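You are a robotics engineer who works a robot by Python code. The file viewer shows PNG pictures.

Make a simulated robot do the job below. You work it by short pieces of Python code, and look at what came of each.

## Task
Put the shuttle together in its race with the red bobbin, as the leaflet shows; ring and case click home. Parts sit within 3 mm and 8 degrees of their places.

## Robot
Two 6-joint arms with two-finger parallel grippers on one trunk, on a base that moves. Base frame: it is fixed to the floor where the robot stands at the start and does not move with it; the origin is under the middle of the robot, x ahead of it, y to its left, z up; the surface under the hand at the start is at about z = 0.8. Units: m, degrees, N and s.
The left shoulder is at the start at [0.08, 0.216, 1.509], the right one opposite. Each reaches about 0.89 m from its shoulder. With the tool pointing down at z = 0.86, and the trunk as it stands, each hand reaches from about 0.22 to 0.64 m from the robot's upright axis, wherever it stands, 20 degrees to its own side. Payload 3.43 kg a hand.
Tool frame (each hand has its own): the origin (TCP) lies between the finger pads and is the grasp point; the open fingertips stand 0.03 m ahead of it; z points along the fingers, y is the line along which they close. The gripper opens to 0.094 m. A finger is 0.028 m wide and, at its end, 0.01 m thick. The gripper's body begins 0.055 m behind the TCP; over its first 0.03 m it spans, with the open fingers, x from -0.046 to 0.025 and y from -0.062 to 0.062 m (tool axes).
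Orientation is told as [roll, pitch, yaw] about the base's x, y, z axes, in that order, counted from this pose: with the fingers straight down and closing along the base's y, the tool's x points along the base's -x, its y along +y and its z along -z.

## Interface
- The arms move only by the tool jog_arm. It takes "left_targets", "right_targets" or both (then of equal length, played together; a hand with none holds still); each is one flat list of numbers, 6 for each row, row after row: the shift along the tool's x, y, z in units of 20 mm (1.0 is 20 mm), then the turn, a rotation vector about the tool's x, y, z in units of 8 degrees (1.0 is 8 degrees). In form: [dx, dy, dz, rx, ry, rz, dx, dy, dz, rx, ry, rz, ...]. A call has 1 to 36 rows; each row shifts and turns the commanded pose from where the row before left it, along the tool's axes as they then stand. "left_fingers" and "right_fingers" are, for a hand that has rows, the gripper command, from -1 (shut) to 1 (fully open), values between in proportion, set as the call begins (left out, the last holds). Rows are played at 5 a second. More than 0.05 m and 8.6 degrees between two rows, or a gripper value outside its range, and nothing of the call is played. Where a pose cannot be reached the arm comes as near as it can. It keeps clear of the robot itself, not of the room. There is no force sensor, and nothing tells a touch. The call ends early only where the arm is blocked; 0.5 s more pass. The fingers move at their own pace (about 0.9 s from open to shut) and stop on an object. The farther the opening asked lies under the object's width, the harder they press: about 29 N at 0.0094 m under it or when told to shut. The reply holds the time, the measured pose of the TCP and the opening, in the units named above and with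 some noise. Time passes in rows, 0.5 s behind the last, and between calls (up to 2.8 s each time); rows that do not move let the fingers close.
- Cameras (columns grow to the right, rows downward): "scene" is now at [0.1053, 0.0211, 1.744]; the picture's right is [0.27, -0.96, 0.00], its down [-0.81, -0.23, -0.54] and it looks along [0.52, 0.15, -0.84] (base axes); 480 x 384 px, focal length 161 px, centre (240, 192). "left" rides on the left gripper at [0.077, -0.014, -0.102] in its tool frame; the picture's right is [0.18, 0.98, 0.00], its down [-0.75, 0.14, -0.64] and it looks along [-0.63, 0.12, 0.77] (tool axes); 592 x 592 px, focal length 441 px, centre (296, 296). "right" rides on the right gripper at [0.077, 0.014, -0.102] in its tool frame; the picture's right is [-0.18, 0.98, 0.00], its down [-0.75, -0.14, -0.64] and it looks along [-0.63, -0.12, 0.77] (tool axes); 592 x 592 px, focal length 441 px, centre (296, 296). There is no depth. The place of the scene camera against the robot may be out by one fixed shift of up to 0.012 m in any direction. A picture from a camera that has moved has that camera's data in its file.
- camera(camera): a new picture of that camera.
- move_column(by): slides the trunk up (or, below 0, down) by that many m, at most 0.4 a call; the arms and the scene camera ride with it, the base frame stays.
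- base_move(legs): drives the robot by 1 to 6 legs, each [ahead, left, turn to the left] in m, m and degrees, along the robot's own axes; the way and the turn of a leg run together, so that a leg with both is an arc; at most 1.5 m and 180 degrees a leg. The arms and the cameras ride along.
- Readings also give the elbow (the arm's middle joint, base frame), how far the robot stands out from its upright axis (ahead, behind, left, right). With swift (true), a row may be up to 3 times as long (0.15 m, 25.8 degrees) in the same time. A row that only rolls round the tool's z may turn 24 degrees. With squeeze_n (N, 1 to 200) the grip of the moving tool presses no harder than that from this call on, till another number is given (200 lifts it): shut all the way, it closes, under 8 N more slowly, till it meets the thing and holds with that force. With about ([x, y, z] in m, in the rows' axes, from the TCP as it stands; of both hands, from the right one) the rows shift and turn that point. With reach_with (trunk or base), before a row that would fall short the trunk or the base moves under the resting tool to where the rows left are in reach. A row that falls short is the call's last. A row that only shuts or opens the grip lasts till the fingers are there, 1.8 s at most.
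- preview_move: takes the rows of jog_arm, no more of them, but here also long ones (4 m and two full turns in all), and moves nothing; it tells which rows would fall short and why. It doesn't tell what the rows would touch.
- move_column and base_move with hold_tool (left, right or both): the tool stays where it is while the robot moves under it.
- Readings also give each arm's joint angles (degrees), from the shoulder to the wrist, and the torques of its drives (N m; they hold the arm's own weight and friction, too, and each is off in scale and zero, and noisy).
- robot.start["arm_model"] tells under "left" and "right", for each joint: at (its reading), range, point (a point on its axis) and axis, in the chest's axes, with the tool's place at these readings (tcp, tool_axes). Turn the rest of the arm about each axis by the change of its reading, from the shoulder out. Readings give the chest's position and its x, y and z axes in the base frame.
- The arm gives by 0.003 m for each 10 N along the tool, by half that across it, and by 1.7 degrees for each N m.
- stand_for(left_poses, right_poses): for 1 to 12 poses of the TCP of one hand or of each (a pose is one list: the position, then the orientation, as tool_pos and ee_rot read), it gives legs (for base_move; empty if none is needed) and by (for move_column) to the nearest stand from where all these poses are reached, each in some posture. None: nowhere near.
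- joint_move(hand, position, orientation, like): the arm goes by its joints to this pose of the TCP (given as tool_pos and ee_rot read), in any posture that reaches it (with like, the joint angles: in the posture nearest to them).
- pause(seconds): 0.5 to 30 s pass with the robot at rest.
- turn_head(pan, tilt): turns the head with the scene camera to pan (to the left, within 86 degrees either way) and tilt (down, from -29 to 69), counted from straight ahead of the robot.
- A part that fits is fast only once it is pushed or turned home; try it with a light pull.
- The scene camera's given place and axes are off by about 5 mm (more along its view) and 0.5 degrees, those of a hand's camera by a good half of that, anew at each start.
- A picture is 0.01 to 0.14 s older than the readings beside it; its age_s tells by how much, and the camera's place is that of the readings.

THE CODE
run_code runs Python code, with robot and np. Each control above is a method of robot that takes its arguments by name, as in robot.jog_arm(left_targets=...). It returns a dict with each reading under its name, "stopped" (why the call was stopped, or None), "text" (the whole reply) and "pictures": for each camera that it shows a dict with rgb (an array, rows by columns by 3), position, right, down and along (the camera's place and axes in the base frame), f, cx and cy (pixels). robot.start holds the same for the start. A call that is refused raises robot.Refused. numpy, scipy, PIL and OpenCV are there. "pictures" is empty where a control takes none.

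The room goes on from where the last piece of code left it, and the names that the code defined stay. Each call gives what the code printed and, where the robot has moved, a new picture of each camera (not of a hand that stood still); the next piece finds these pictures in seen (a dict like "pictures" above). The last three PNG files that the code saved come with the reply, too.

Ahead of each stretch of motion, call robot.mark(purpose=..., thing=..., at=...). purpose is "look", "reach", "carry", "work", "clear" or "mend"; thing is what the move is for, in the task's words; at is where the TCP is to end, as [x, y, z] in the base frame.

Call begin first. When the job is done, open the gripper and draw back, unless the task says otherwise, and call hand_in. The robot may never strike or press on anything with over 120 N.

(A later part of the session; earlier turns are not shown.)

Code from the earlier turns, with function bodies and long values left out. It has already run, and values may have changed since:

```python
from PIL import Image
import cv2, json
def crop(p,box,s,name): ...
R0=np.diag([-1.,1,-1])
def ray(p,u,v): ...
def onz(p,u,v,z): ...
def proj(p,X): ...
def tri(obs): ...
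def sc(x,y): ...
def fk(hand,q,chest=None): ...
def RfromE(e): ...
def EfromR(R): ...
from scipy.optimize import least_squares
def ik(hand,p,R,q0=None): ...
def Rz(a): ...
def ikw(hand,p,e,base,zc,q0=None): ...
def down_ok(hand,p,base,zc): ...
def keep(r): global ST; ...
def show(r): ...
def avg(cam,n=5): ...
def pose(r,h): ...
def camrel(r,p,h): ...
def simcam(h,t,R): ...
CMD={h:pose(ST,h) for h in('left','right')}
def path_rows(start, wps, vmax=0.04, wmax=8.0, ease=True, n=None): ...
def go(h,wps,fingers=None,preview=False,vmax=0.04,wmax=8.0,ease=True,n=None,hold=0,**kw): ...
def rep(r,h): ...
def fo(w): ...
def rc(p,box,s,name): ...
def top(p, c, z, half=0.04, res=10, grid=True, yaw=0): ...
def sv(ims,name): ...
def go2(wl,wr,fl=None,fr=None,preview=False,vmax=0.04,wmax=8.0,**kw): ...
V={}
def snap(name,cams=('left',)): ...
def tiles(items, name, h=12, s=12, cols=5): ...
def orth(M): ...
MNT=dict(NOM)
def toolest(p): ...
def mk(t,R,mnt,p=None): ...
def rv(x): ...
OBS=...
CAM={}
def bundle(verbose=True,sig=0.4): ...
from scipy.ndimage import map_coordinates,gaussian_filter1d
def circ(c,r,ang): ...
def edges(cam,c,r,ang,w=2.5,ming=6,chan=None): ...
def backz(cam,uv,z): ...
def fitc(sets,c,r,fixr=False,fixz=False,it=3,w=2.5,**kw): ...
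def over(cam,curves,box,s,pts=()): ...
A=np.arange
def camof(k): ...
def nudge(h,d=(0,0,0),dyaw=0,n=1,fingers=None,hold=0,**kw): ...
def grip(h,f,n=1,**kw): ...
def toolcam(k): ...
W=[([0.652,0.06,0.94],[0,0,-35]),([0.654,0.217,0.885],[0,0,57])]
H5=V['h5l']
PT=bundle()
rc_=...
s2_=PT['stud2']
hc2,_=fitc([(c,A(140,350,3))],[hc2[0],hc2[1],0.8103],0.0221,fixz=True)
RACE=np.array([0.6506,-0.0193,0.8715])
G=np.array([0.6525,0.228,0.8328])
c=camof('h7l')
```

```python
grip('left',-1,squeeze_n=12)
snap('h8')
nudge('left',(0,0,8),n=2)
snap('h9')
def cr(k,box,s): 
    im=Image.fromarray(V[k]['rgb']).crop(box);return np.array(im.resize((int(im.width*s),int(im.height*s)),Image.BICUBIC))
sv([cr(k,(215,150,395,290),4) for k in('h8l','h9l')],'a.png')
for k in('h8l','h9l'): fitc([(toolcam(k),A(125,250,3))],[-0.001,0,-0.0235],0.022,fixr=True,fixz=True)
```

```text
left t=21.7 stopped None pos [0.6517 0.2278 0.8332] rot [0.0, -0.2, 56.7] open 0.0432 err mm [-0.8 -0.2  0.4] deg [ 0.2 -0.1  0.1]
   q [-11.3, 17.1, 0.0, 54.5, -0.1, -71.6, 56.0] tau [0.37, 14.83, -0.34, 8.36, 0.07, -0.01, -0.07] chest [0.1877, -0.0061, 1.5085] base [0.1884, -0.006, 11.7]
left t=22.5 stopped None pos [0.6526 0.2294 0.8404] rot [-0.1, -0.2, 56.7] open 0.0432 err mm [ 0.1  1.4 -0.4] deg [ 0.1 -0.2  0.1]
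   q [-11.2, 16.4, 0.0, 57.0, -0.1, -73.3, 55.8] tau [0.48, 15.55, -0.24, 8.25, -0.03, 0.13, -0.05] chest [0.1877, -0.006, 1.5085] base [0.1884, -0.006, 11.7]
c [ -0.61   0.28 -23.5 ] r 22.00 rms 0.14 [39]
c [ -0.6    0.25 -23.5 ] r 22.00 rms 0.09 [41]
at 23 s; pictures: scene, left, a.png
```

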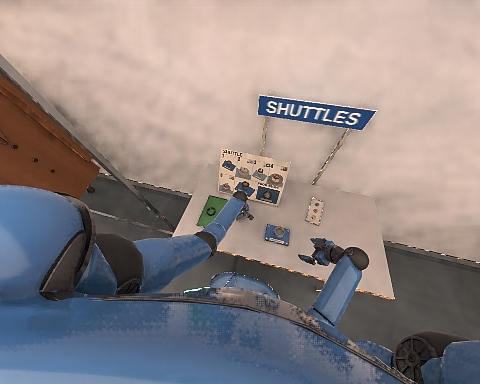

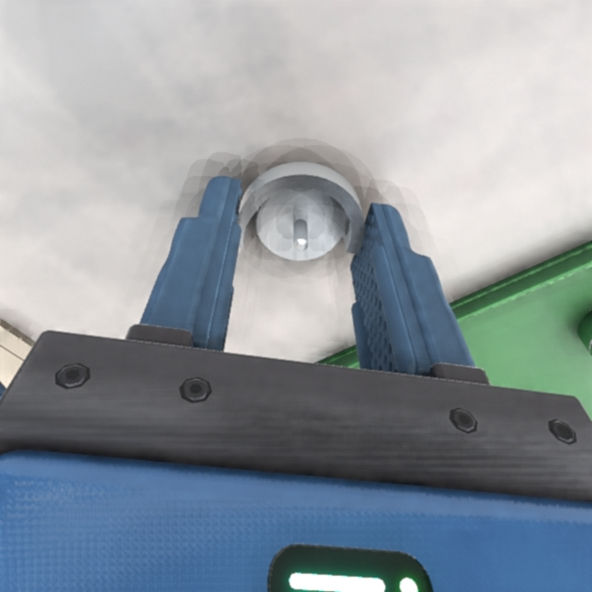

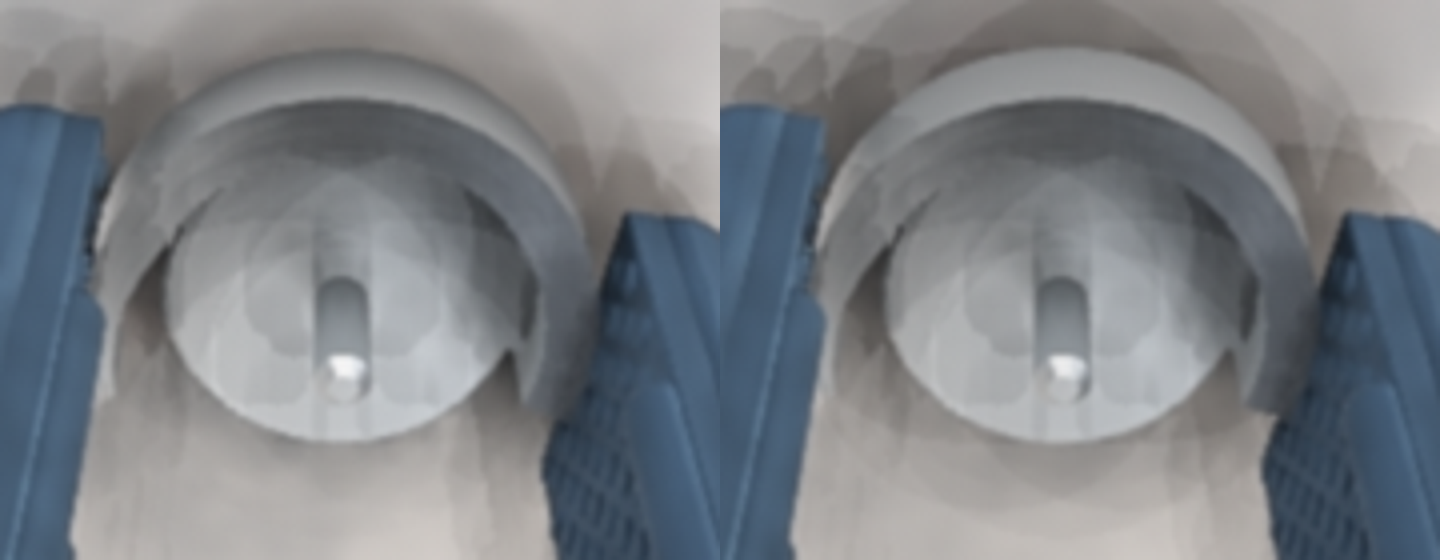

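```python
c=toolcam('h9l')
hk,_=fitc([(c,A(120,255,2))],[-0.0006,0.00025,-0.0238],0.022,fixr=True,fixz=True)
fitc([(c,A(135,235,2))],hk-[0,0,0.009],0.022,fixr=True,fixz=True)
fitc([(c,A(-100,60,2))],hk-[0,0,0.0078],0.0158,fixz=True)
for n,uv in dict(bluntin=(215+(1248-720)/4,150+405/4),tipin=(215+(838-720)/4,150+395/4)).items():
    X=onz(c,*uv,hk[2])-hk;print(n,np.hypot(*X[:2])*1e3,np.degrees(np.arctan2(X[1],X[0])))
psi=4.9
T=np.r_[RACE[:2]-(Rz(psi)@hk)[:2],0.913]
p0=CMD['left'][0]
W=[(p0+[0,-0.015,0.03],[0,0,52]),([0.652,0.12,0.925],[0,0,30]),([T[0],T[1]+0.025,0.927],[0,0,9]),(T,[0,0,psi])]
go('left',W,preview=True,vmax=0.022)
robot.mark(purpose='carry',thing='hook',at=[T[0],T[1],0.902])
r=go('left',W,vmax=0.022,hold=1)
snap('i1',('left','right'))
crop(V['i1l'],(200,110,410,300),5.5,'a.png');crop(V['i1r'],(235,180,365,300),8,'b.png')
```

```text
c [ -0.47   0.25 -23.8 ] r 22.00 rms 0.10 [66]
c [ -0.69   0.23 -32.8 ] r 22.00 rms 0.06 [50]
c [  0.11   0.35 -31.6 ] r 15.60 rms 0.12 [80]
bluntin 17.702505075035717 78.83694133642764
tipin 20.32938384867525 -63.50592505652802
14 every row is in reach
left t=25.8 stopped None pos [ 0.6505 -0.0212  0.9128] rot [-0.1, -0.3, 5.1] open 0.0432 err mm [-0.6 -1.7 -0.2] deg [-0.1 -0.3  0.2]
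   q [-41.4, 24.2, 0.0, 58.8, -0.1, -82.7, 34.5] tau [0.89, 17.51, -0.3, 9.19, 0.11, -0.07, -0.09] chest [0.1878, -0.0061, 1.5085] base [0.1885, -0.006, 11.7]
at 26 s; pictures: scene, left, a.png, b.png
```

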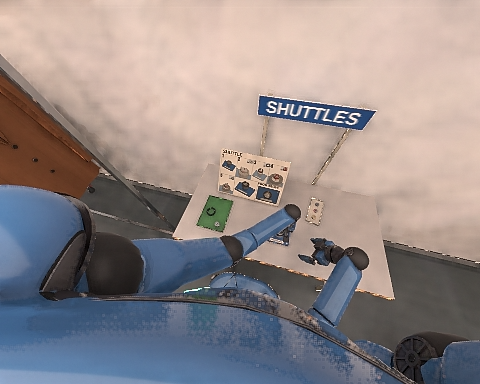

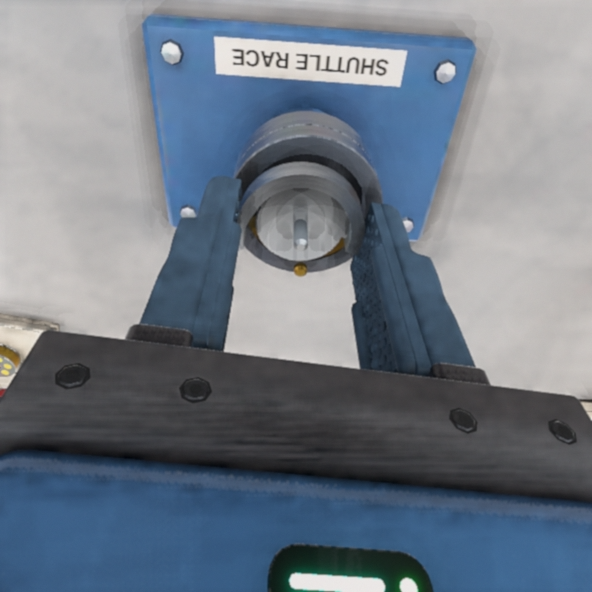

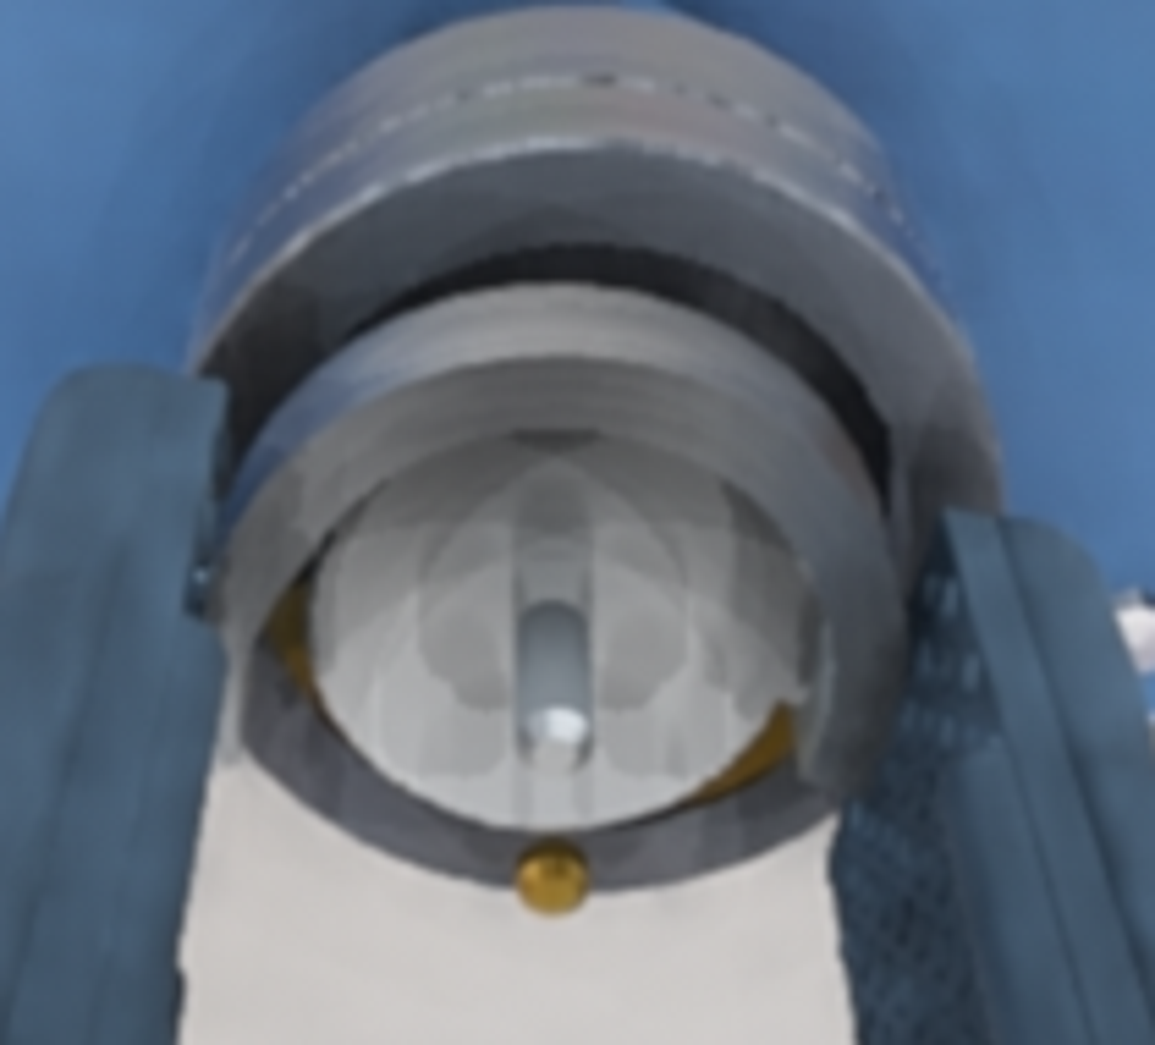

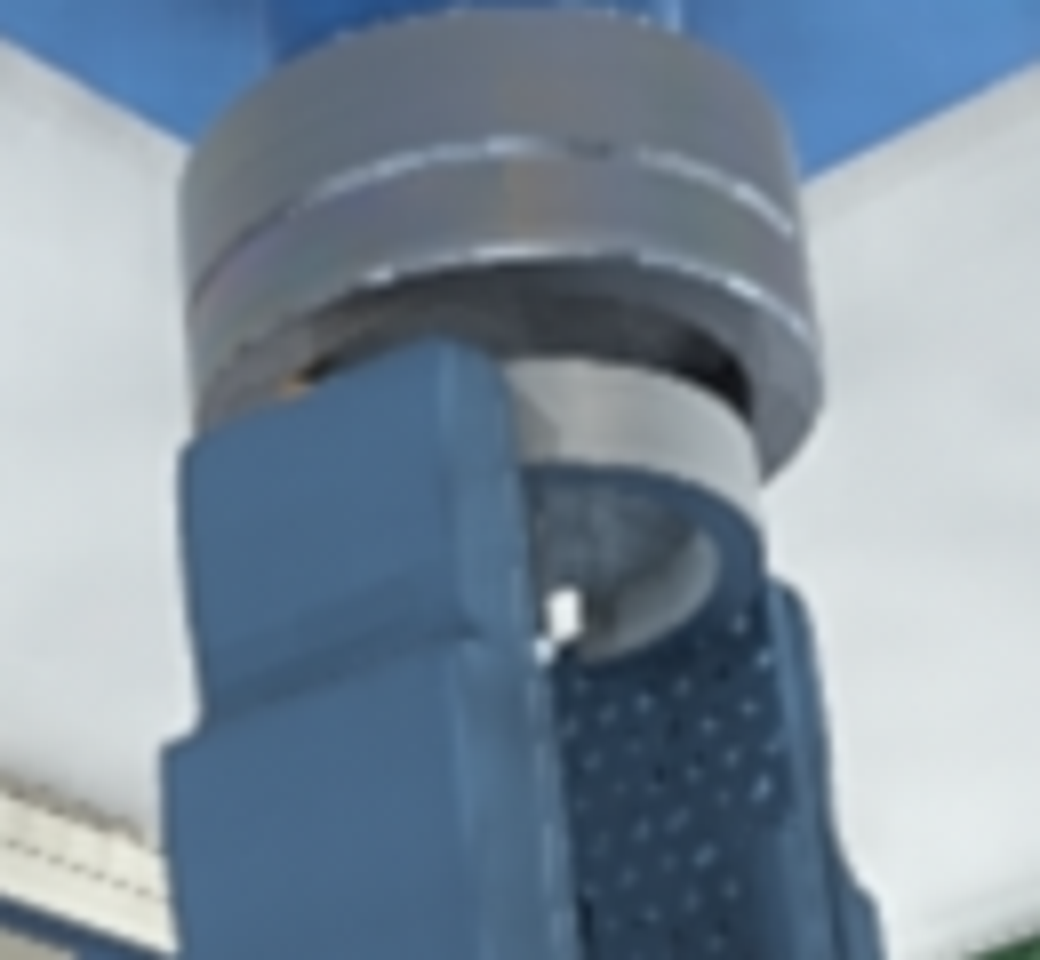

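```python
def cornerfit(p,corners,w=3):
    # refine a quadrilateral's corners by line fits to its edges
    im=p['rgb'].astype(float).mean(-1);C=np.array(corners,float);Ls=[]
    for i in range(4):
        a,b=C[i],C[(i+1)%4];d=(b-a)/np.linalg.norm(b-a);n=np.array([d[1],-d[0]])
        ts=np.linspace(.12,.88,30);s=np.arange(-w-1,w+1.01,.1)
        Q=(a+np.outer(ts,b-a))[:,None]+n*s[None,:,None]
        I=map_coordinates(im,[Q[...,1]-.5,Q[...,0]-.5],order=3);g=np.abs(gaussian_filter1d(I,5,axis=1,order=1));g[:,:10]=0;g[:,-10:]=0
        E=Q[np.arange(30),g.argmax(1)]
        vx,vy,x0,y0=cv2.fitLine(E.astype(np.float32),cv2.DIST_HUBER,0.3,0.01,0.01).ravel();Ls.append(np.cross([x0,y0,1],[x0+vx,y0+vy,1]))
    out=[np.cross(Ls[i-1],Ls[i]) for i in range(4)];return np.array([o[:2]/o[2] for o in out])
LAB=['lab0','lab1','lab2','lab3']
def addlabel(k,w=3):
    c=CAM[k];q=proj(c,np.array([PT[n] for n in LAB]));q2=cornerfit(V[k],q,w);q2=cornerfit(V[k],q2,1.5)
    for n,uv in zip(LAB,q2):OBS[n]=[o for o in OBS[n] if o[0]!=k]+[(k,*uv)]
    return q2
c=camof('i1l');camof('i1r')
for k in('i1l','h1r','h5r','i1r','h5l'):print(k,addlabel(k).round(2).tolist())
I1=V['i1l']
tiles([(I1,171,53,'s1'),(I1,445.5,72,'s3'),(I1,300.5,270,'pin'),(I1,188,213.5,'s2'),(I1,408,225.5,'s4')],'a.png',h=14,s=10)
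```

```text
i1l tool [ 0.6505 -0.0218  0.9127] [-0.11 -0.33  5.04]
i1r tool [ 0.5887 -0.1688  0.9796] [  0.06 -28.19  71.88]
i1l [[213.99, 36.25], [215.84, 74.01], [400.37, 87.04], [407.72, 50.59]]
h1r [[304.87, 106.17], [288.05, 117.98], [352.62, 171.45], [368.61, 163.23]]
h5r [[304.95, 106.67], [288.08, 118.37], [352.99, 172.07], [368.55, 163.45]]
i1r [[305.03, 106.7], [288.27, 118.37], [352.92, 171.95], [368.73, 163.61]]
h5l [[207.71, 185.25], [232.8, 189.68], [252.61, 27.2], [220.31, 19.93]]
at 26 s; pictures: a.png
```

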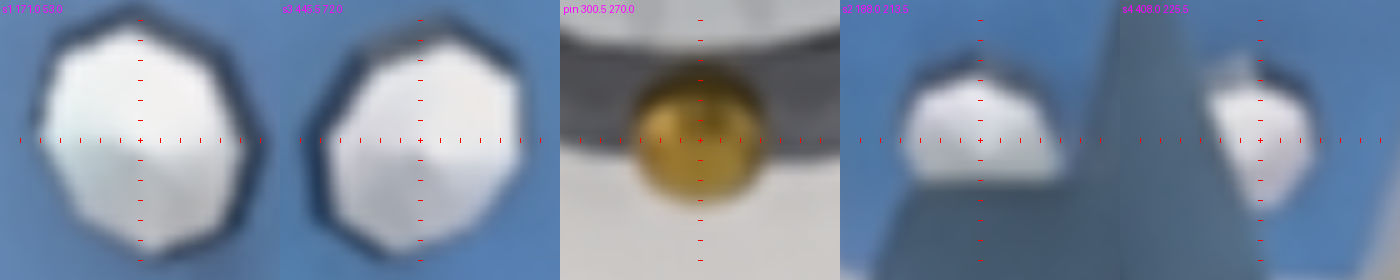

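```python
for n in('s1','s2','pin'):
    o=[x for x in OBS[n] if x[0]=='h1r'][0]
    OBS[n]=[x for x in OBS[n] if x[0]!='h5r']+[('h5r',o[1]+.1,o[2]+.42)]+([('i1r',o[1]+.18,o[2]+.45)] if n!='pin' else [])
OBS['s1'].append(('i1l',171,53.3));OBS['pin'].append(('i1l',300.5,270.6))
OBS['s3']=[('i1l',445.8,72.3),('h1r',371.8,178.2)]
PT=bundle(False,sig=0.3)
print(MNT['left'][0]*1e3,CAM['i1l']['t'],EfromR(CAM['i1l']['R']))
cl,crr=CAM['i1l'],CAM['i1r']
b,_=fitc([(CAM['h5r'],A(90,300,3)),(CAM['R1'],A(100,300,3)),(CAM['h5l'],A(120,225,3)),(cl,A(125,225,2))],RACE,0.0221)
print('left only bore');fitc([(cl,A(120,228,2))],b,0.02208,fixr=True,fixz=True)
print('right only bore');fitc([(crr,A(170,290,2))],b,0.02208,fixr=True,fixz=True)
print('left outer');fitc([(cl,np.r_[A(-25,3,2),A(22,50,2),A(125,240,2)])],b,0.0286,fixz=True)
h0=cl['t']+cl['R']@R0@hk
print('hook top guess',h0)
ht,_=fitc([(cl,A(130,250,2)),(crr,A(100,245,2))],h0,0.022,fixr=True)
hb,_=fitc([(cl,A(140,235,2)),(crr,A(175,250,2))],h0-[0,0,.009],0.022,fixr=True)
sv([over(c,[(circ(b,.0221,A(0,360,4.)),'red'),(circ(ht,.022,A(84,304,4.)),'lime'),(circ(hb,.022,A(84,304,4.)),'yellow')],bx,s) for c,bx,s in((cl,(225,135,385,295),5),(crr,(250,190,350,290),8))],'a.png')
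print('plate dir',np.degrees(np.arctan2(*(PT['s2']-PT['s1'])[1::-1])),np.degrees(np.arctan2(*(PT['lab2']-PT['lab1'])[1::-1]))-90,np.degrees(np.arctan2(*(PT['pin']-b)[1::-1])))
sv([top(CAM['h5l'],b,b[2],0.03,12),top(CAM['R1'],b,b[2],0.03,12)],'b.png')
```

```text
[  79.8933  -16.595  -105.377 ] [ 0.6504 -0.0219  0.9131] [-0.1186 -0.326   5.0326]
c [650.61 -19.4  871.37] r 22.11 rms 0.17 [70, 67, 35, 50]
left only bore
c [650.43 -19.52 871.37] r 22.08 rms 0.10 [52]
right only bore
c [650.67 -19.37 871.37] r 22.08 rms 0.42 [49]
left outer
c [650.68 -19.23 871.37] r 28.42 rms 0.20 [85]
hook top guess [ 0.6501 -0.0217  0.8893]
c [650.09 -21.61 888.97] r 22.00 rms 0.49 [52, 66]
c [650.17 -21.6  878.98] r 22.00 rms 0.22 [48, 38]
plate dir 12.106498333041149 12.051563575464684 11.899264014706992
at 26 s; pictures: a.png, b.png
```

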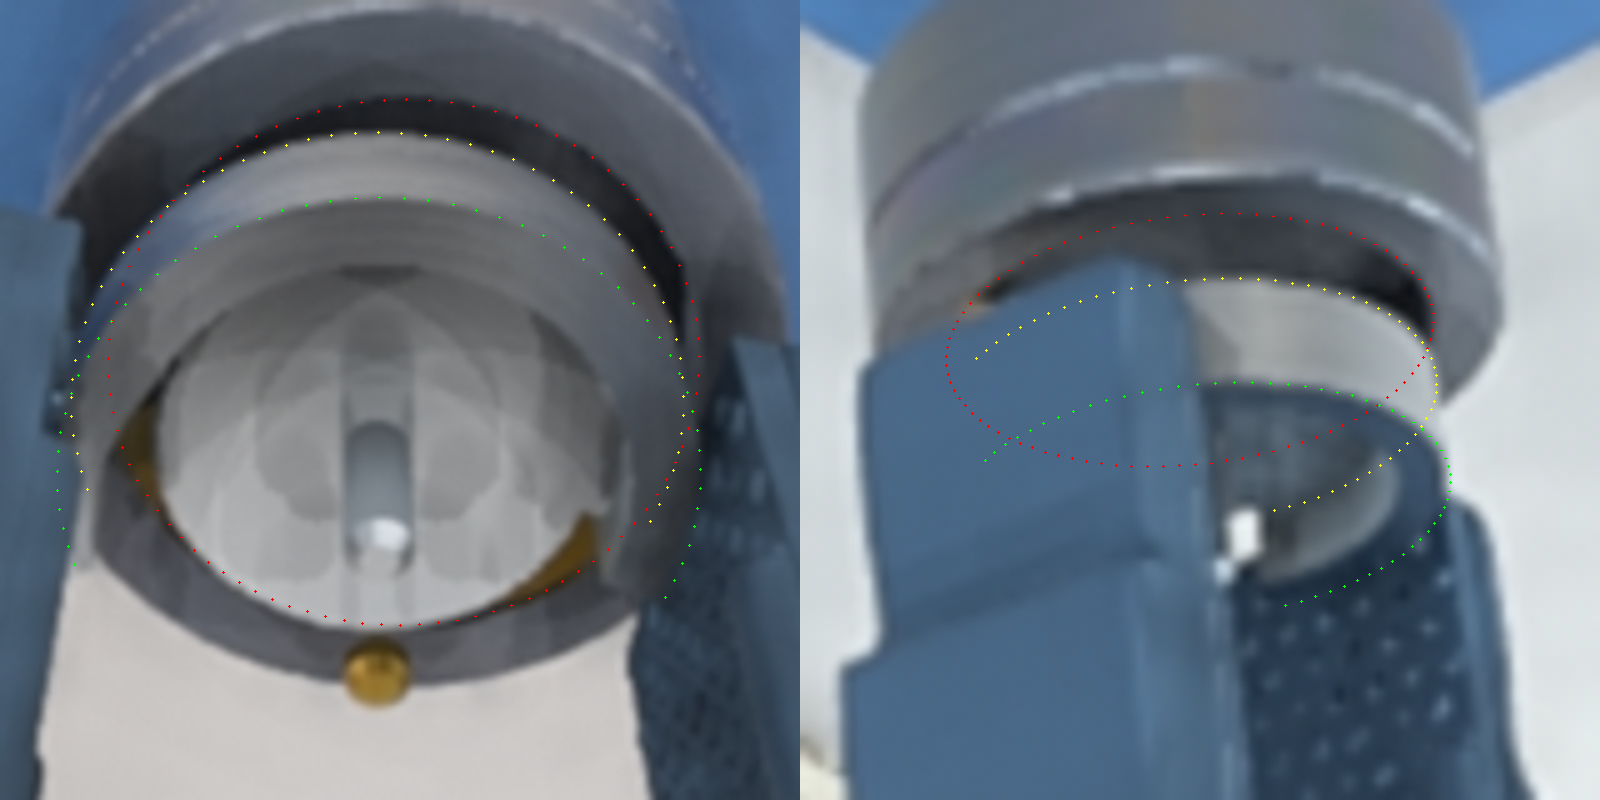

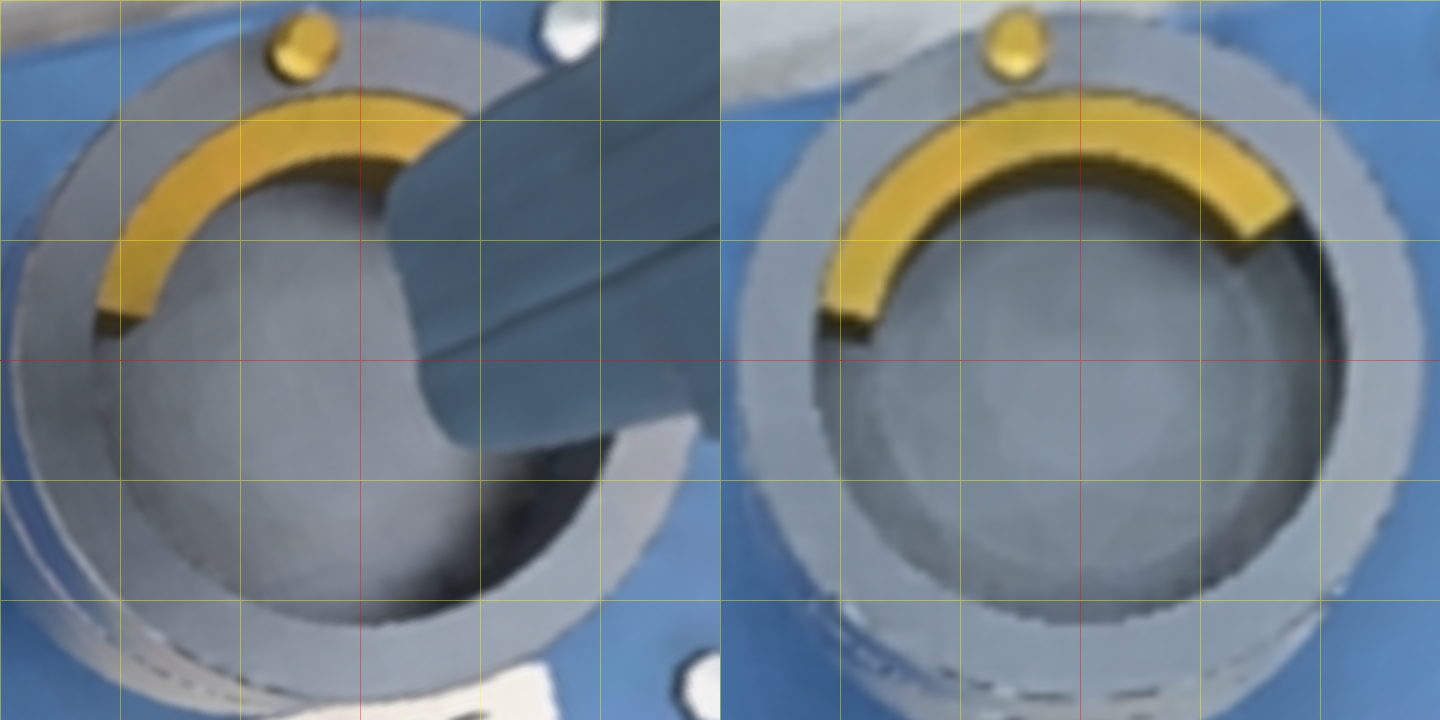

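```python
RACE=np.array([0.6506,-0.0194,0.8714])
def pnp(k,extra=()):
    # pose of a left/right picture from the plate's label (tilt from the readings)
    p=V[k];t,R,_=toolest(p);m=MNT[p['hand']];c=mk(t,R,m,p);X=np.array([PT[n] for n in LAB])
    q=cornerfit(p,proj(c,X),5);q=cornerfit(p,q,1.5)
    def cam(x): return mk(t+x[:3]*1e-3,rv(np.radians(x[3:]))@R,m,p)
    x=np.zeros(6)
    s=least_squares(lambda x:np.r_[np.ravel(proj(cam(x),X)-q)/.2,x/[.6,.6,.4,.06,.06,.08]],x);c=cam(s.x);CAM[k]=c
    print(k,'tool',(c['t']*1e3).round(2),EfromR(c['R']).round(2),'adj',s.x.round(2));return c
p,R=CMD['left']
R_act=CAM['i1l']['R'];Rfix=RfromE([0,0,5.0])@R_act.T
# levelling the tool moves the hook's foot (34 mm below the TCP) a little
foot=R_act@np.array([0,0,0.034]);dfoot=Rfix@foot-foot;print(dfoot*1e3)
r=go('left',[(p+np.array([0.6,2.2,-6.0])*1e-3-dfoot,Rfix@R)],n=3,ease=False,hold=1)
snap('i2',('left','right'));cl=pnp('i2l');crr=pnp('i2r')
h0=cl['t']+cl['R']@R0@np.array([-0.00035,0.00027,-0.0341])
print(h0*1e3)
hb,_=fitc([(cl,A(140,235,2)),(crr,A(175,250,2))],h0,0.022,fixr=True,w=1.5)
sv([over(c,[(circ(RACE,.0221,A(0,360,4.)),'red'),(circ(hb,.022,A(84,304,4.)),'yellow')],bx,s) for c,bx,s in((cl,(225,135,385,295),5),(crr,(250,190,350,290),8))],'a.png')
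crop(V['i2l'],(215,140,395,300),7,'b.png')
```

```text
[-0.1989  0.0532 -0.0006]
left t=26.7 stopped None pos [ 0.6526 -0.0184  0.9069] rot [0.4, -0.1, 5.1] open 0.0432 err mm [ 0.7 -1.  -0.1] deg [ 0.3 -0.4  0.2]
   q [-41.2, 25.1, 0.0, 56.1, -0.3, -81.4, 34.4] tau [0.66, 18.05, -0.41, 9.11, 0.02, -0.02, -0.1] chest [0.1877, -0.0061, 1.5085] base [0.1884, -0.006, 11.7]
i2l tool [652.01 -19.77 906.76] [ 0.37 -0.14  5.09] adj [-0.41 -0.45 -0.43 -0.01 -0.    0.  ]
i2r tool [ 588.63 -168.68  979.53] [  0.05 -28.19  71.88] adj [-0.02  0.13 -0.1  -0.   -0.    0.  ]
[651.7011 -19.3093 872.6653]
c [651.83 -19.15 872.3 ] r 22.00 rms 0.17 [48, 35]
at 27 s; pictures: scene, left, a.png, b.png
```

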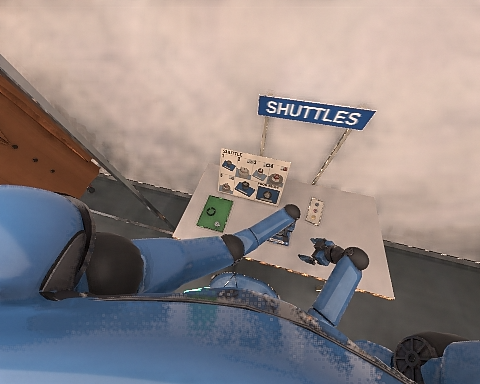

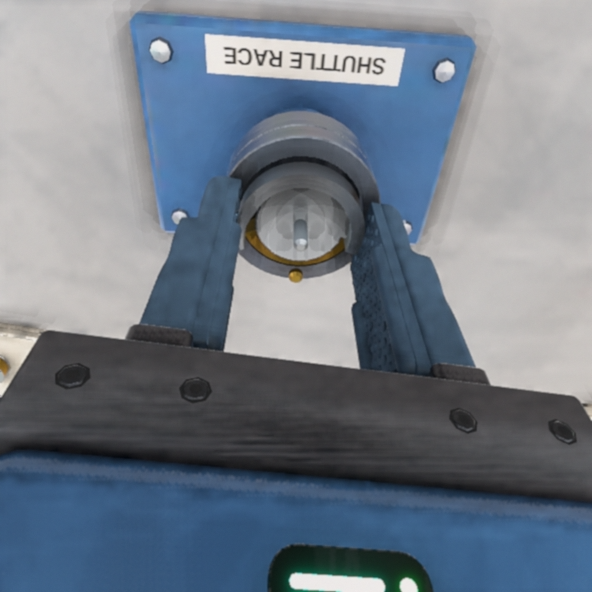

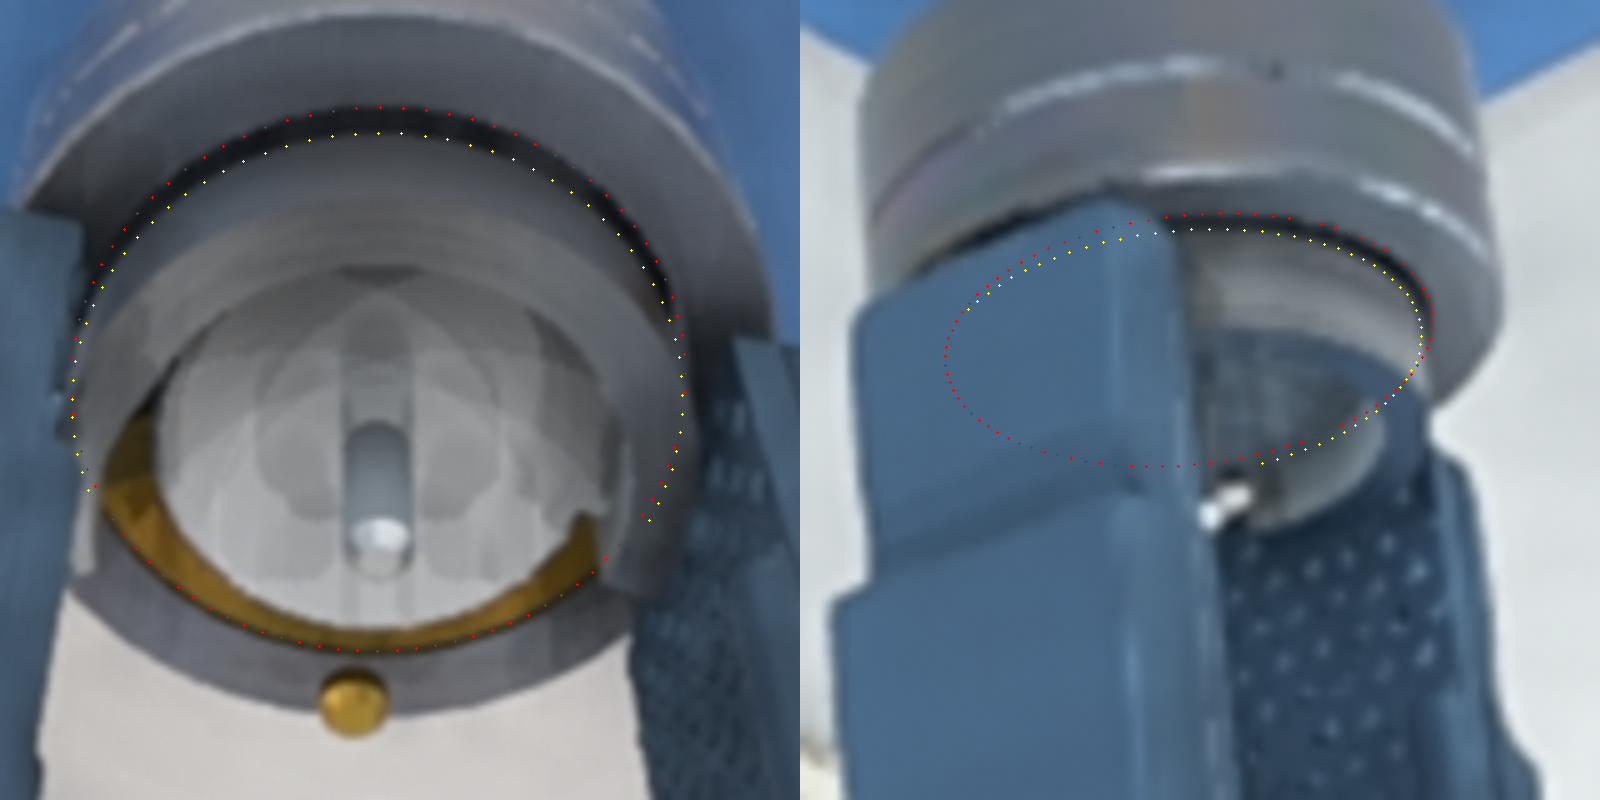

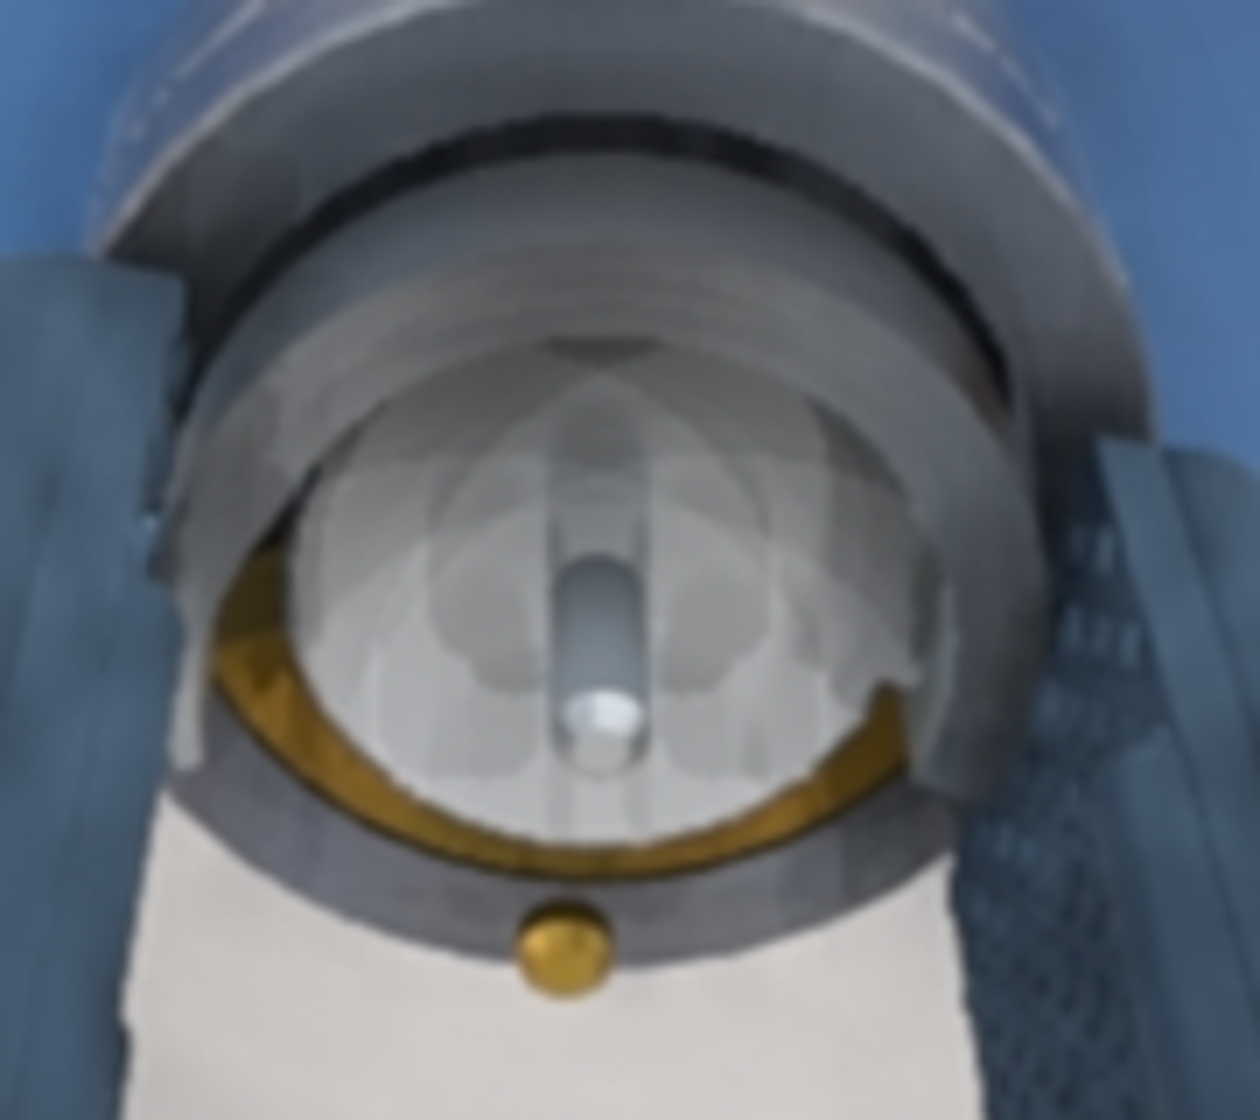

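```python
def hookmeas(name,show=True):
    snap(name,('left','right'));cl=pnp(name+'l');crr=pnp(name+'r')
    h0=cl['t']+cl['R']@R0@np.array([-0.0003,0.0003,-0.0342])
    print('foot from tool pose - race',((h0-RACE)*1e3).round(2))
    try:
        hb,_=fitc([(cl,A(140,235,2)),(crr,A(175,250,2))],h0,0.022,fixr=True,w=1.2);print('foot fit - race',((hb-RACE)*1e3).round(2))
    except Exception as e: print(e)
    sv([cr(name+'l',(225,135,385,295),5),cr(name+'r',(250,190,350,290),8)],'a.png')
nudge('left',(-0.9,-0.15,-0.2),n=1,hold=1)
hookmeas('i3')
```

```text
left t=27.3 stopped None pos [ 0.651  -0.018   0.9064] rot [0.4, -0.1, 5.1] open 0.0432 err mm [ 0.  -0.5 -0.4] deg [ 0.3 -0.4  0.2]
   q [-41.2, 24.6, 0.0, 56.9, -0.3, -81.6, 34.4] tau [0.21, 17.71, -0.32, 9.11, 0.02, 0.04, -0.07] chest [0.1877, -0.0061, 1.5085] base [0.1884, -0.006, 11.7]
i3l tool [650.24 -18.98 906.62] [ 0.34 -0.15  5.09] adj [-0.4  -0.09  0.37 -0.    0.01 -0.  ]
i3r tool [ 588.59 -168.62  979.57] [  0.06 -28.19  71.87] adj [ 0.03  0.09 -0.07 -0.01  0.   -0.01]
foot from tool pose - race [-0.62  0.9   1.02]
c [649.89 -18.5  872.7 ] r 22.00 rms 0.21 [40, 37]
foot fit - race [-0.71  0.9   1.3 ]
at 27 s; pictures: scene, a.png
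```

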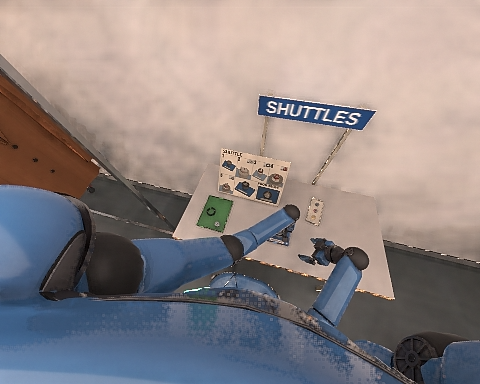

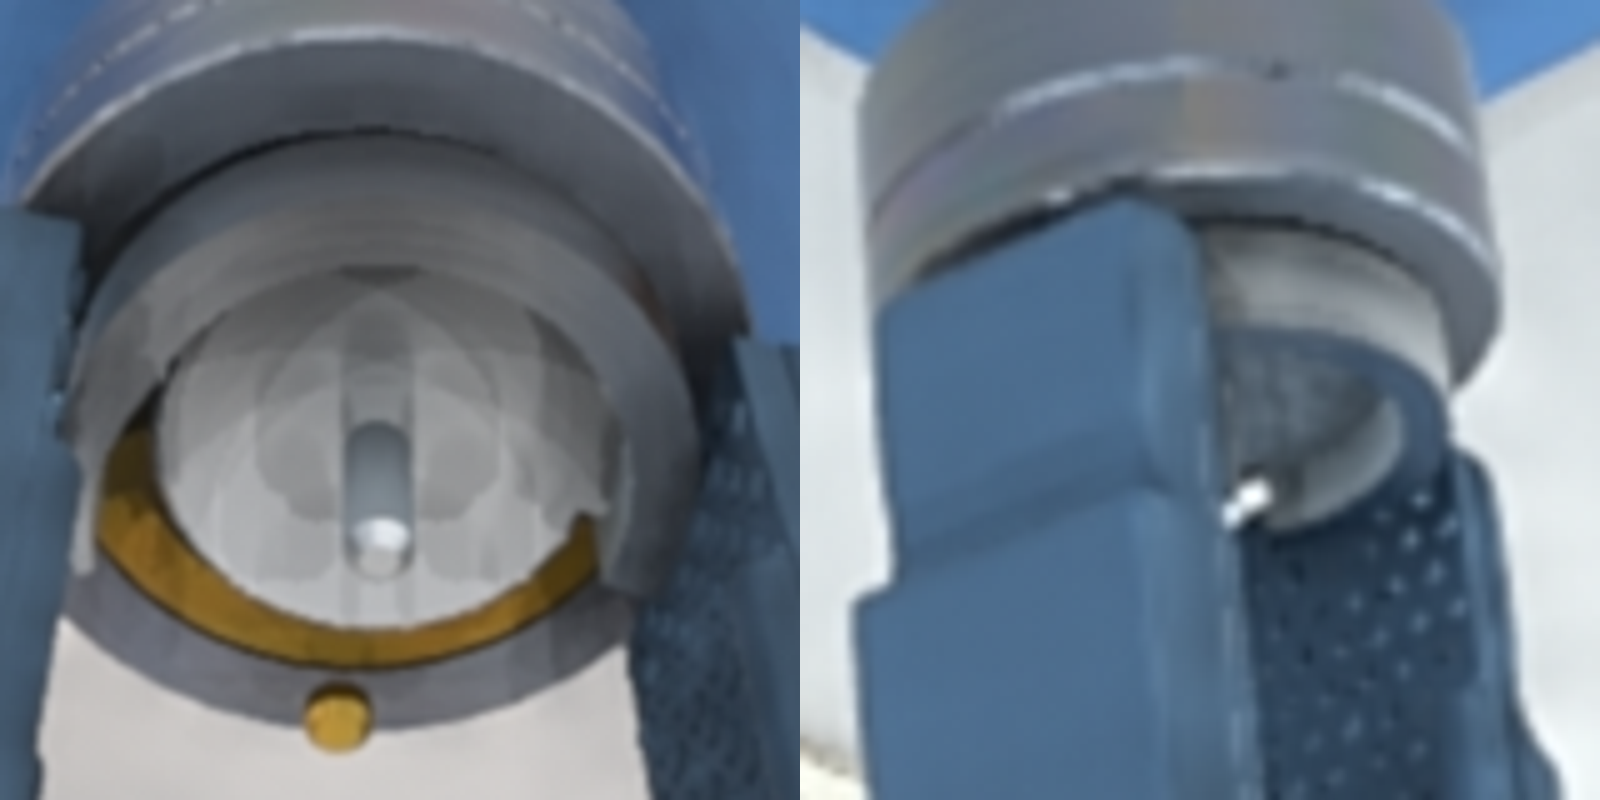

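```python
hookmeas('i3b')
print(V['i3l']['position'],V['i3bl']['position'])
for k in('i1l','i2l','i3l'):print(V[k]['q'],V[k]['cmd'][0],ikw('left',V[k]['cmd'][0],EfromR(V[k]['cmd'][1]),(0.1877,-0.006,12.0),1.5085)[0].round(2),ikw('left',CAM[k]['t'],EfromR(CAM[k]['R']),(0.1877,-0.006,12.0),1.5085)[0].round(2))
```

```text
i3bl tool [650.24 -18.98 906.62] [ 0.34 -0.14  5.09] adj [-0.39 -0.09  0.37 -0.    0.01 -0.  ]
i3br tool [ 588.6  -168.64  979.58] [  0.06 -28.19  71.88] adj [ 0.04  0.07 -0.06 -0.01  0.    0.  ]
foot from tool pose - race [-0.61  0.9   1.02]
c [649.85 -18.52 872.74] r 22.00 rms 0.22 [42, 37]
foot fit - race [-0.75  0.88  1.34]
[ 0.5746 -0.0412  1.0078] [ 0.5746 -0.0412  1.0078]
[-41.4, 24.2, 0.0, 58.8, -0.1, -82.7, 34.5] [ 0.6511 -0.0195  0.913 ] [-41.26  24.2    0.    58.81   0.01 -83.01  34.16] [-41.58  24.07   0.    59.03  -0.07 -82.77  34.62]
[-41.2, 25.1, 0.0, 56.1, -0.3, -81.4, 34.4] [ 0.6519 -0.0174  0.907 ] [-40.97  24.71   0.    56.88   0.1  -81.94  33.82] [-41.4   24.81   0.    56.68  -0.37 -81.59  34.54]
[-41.2, 24.6, 0.0, 56.9, -0.3, -81.6, 34.4] [ 0.651  -0.0175  0.9068] [-41.03  24.57   0.    57.07   0.1  -81.99  33.89] [-41.41  24.39   0.    57.32  -0.35 -81.8   34.55]
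at 27 s; pictures: a.png
```

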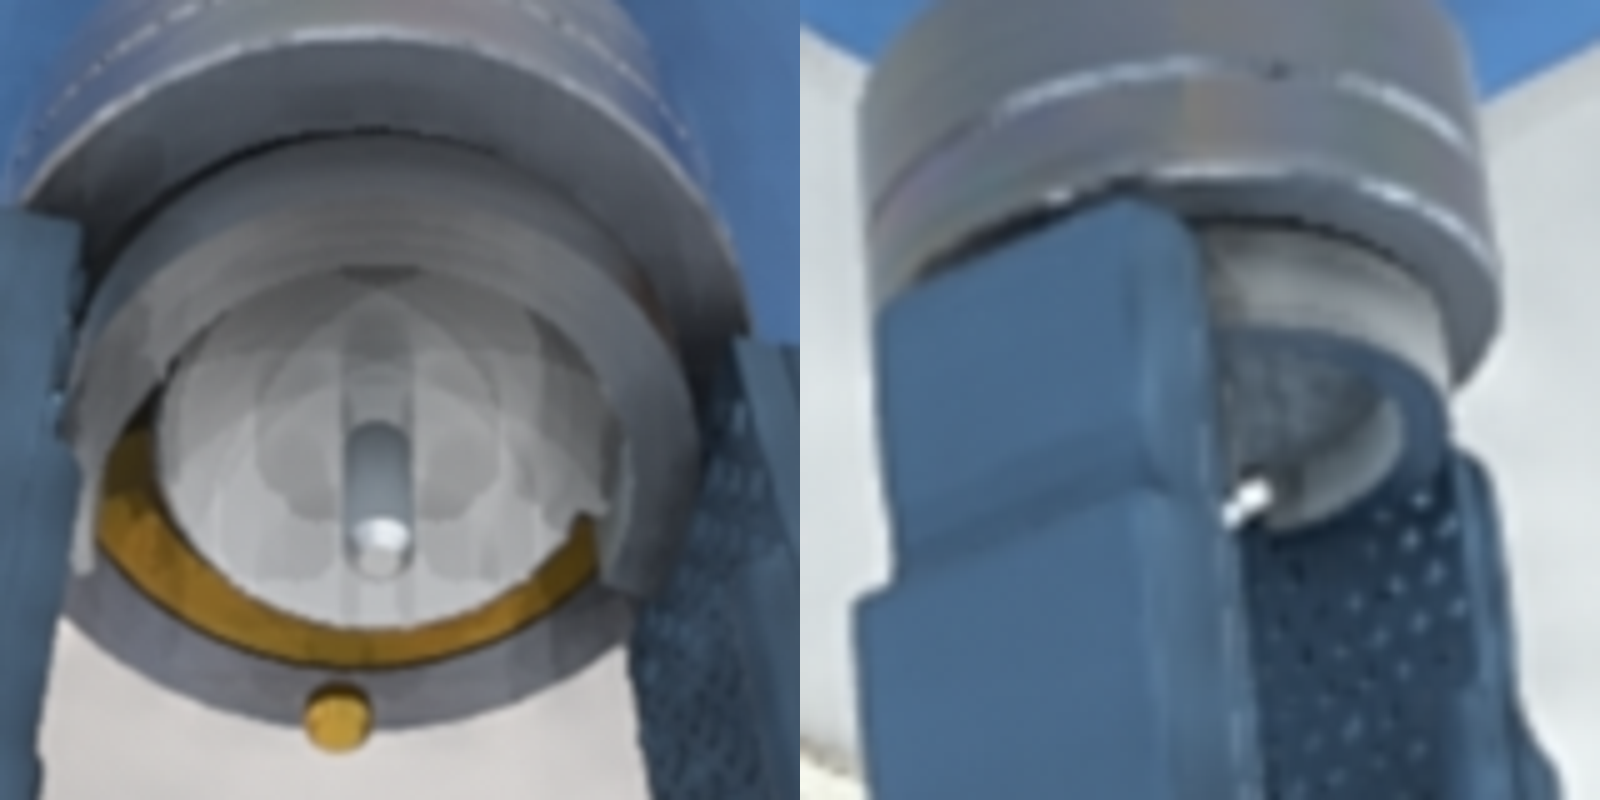

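```python
nudge('left',(0.0,-0.1,-2.0),n=2)
hookmeas('i4')
def jerr(k):
    a=ikw('left',V[k]['cmd'][0],EfromR(V[k]['cmd'][1]),(0.1877,-0.006,12.0),1.5085)[0];b=ikw('left',CAM[k]['t'],EfromR(CAM[k]['R']),(0.1877,-0.006,12.0),1.5085)[0]
    print(k,'cmd',a.round(2),'act-cmd',(b-a).round(2),'read-cmd',(np.array(V[k]['q'])-a).round(2))
jerr('i4l')
```

```text
left t=28.0 stopped None pos [ 0.6522 -0.0199  0.9045] rot [0.4, -0.1, 5.1] open 0.0432 err mm [ 1.2 -2.3 -0.3] deg [ 0.3 -0.4  0.2]
   q [-41.3, 25.0, 0.0, 56.0, -0.3, -81.1, 34.5] tau [0.3, 18.38, -0.19, 8.7, 0.02, 0.04, -0.04] chest [0.1878, -0.0062, 1.5085] base [0.1884, -0.006, 11.7]
i4l tool [650.85 -19.84 904.82] [ 0.4  -0.12  5.1 ] adj [-0.71 -0.36  0.24 -0.01  0.01 -0.01]
i4r tool [ 588.64 -168.72  979.56] [  0.06 -28.19  71.87] adj [-0.01  0.09 -0.08 -0.    0.   -0.  ]
foot from tool pose - race [-0.03  0.08 -0.78]
c [650.3  -19.69 871.35] r 22.00 rms 0.39 [47, 33]
foot fit - race [-0.3  -0.29 -0.05]
i4l cmd [-41.04  24.7    0.    56.49   0.1  -81.54  33.89] act-cmd [-0.43  0.05  0.   -0.07 -0.48  0.23  0.74] read-cmd [-0.26  0.3   0.   -0.49 -0.4   0.44  0.61]
at 28 s; pictures: scene, a.png
```

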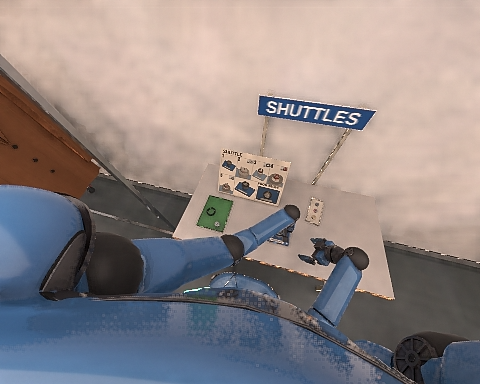

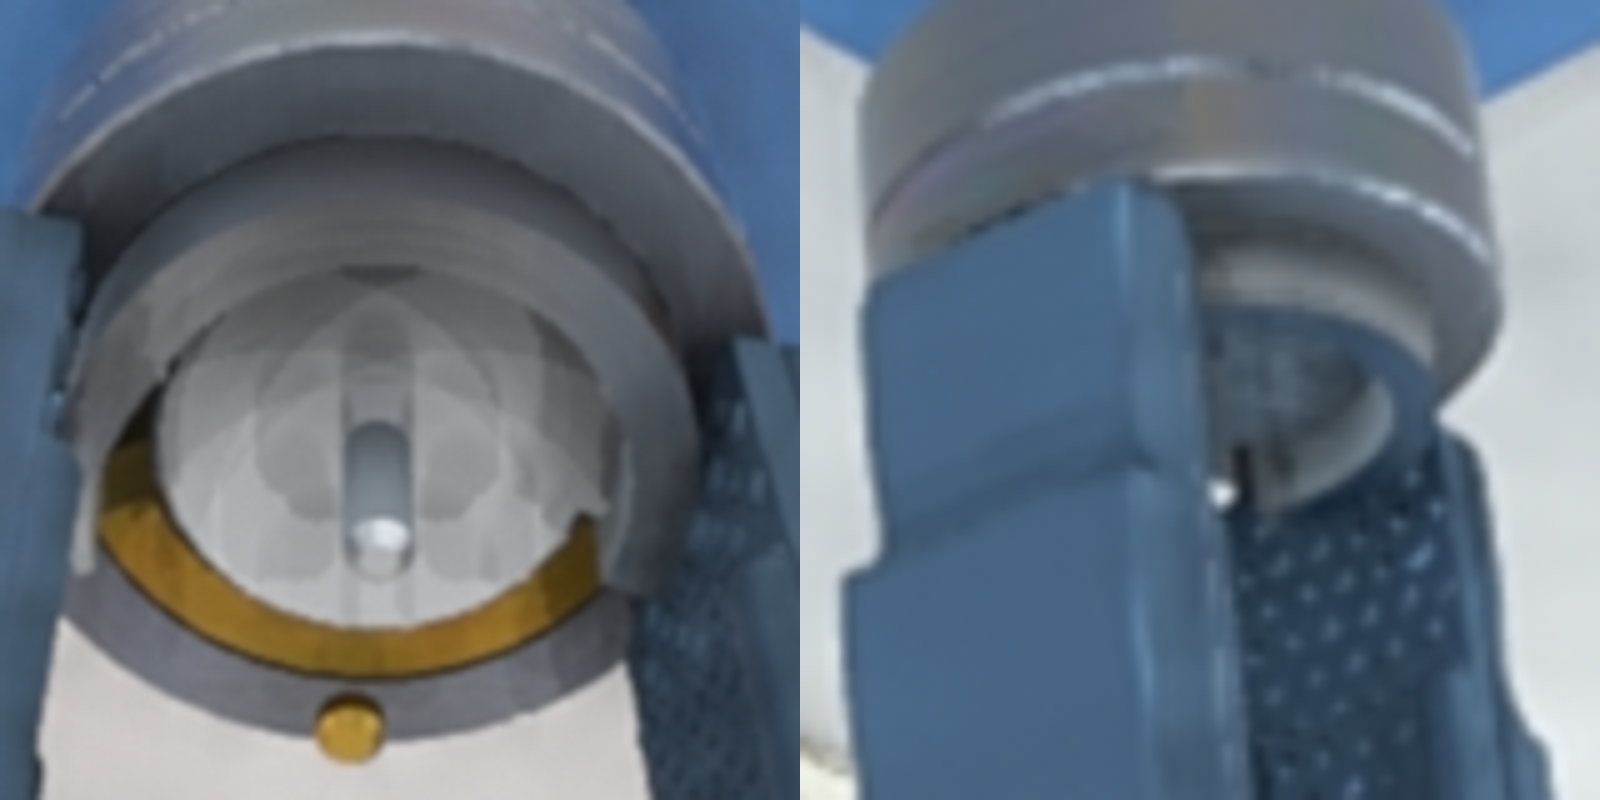

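```python
nudge('left',(0.1,0,-2.6),n=2)
hookmeas('i5');jerr('i5l')
```

```text
left t=28.8 stopped None pos [ 0.6524 -0.0184  0.9036] rot [0.4, -0.1, 5.1] open 0.0432 err mm [ 1.3 -0.8  1.4] deg [ 0.3 -0.4  0.2]
   q [-41.2, 25.0, 0.0, 55.6, -0.3, -80.7, 34.4] tau [0.84, 17.56, -0.29, 8.89, 0.0, 0.02, -0.13] chest [0.1878, -0.0062, 1.5085] base [0.1884, -0.006, 11.7]
i5l tool [651.36 -19.33 903.27] [ 0.3  -0.05  5.11] adj [-0.94 -0.53 -0.01 -0.    0.01 -0.04]
i5r tool [ 588.65 -168.65  979.46] [  0.06 -28.2   71.86] adj [-0.    0.16 -0.08 -0.    0.   -0.02]
foot from tool pose - race [ 0.45  0.53 -2.33]
c [650.25 -19.56 871.56] r 22.00 rms 0.10 [47, 35]
foot fit - race [-0.35 -0.16  0.16]
i5l cmd [-41.04  24.88   0.    55.72   0.1  -80.94  33.89] act-cmd [-0.31  0.01  0.    0.19 -0.37  0.01  0.61] read-cmd [-0.16  0.12  0.   -0.12 -0.4   0.24  0.51]
at 29 s; pictures: scene, a.png
```

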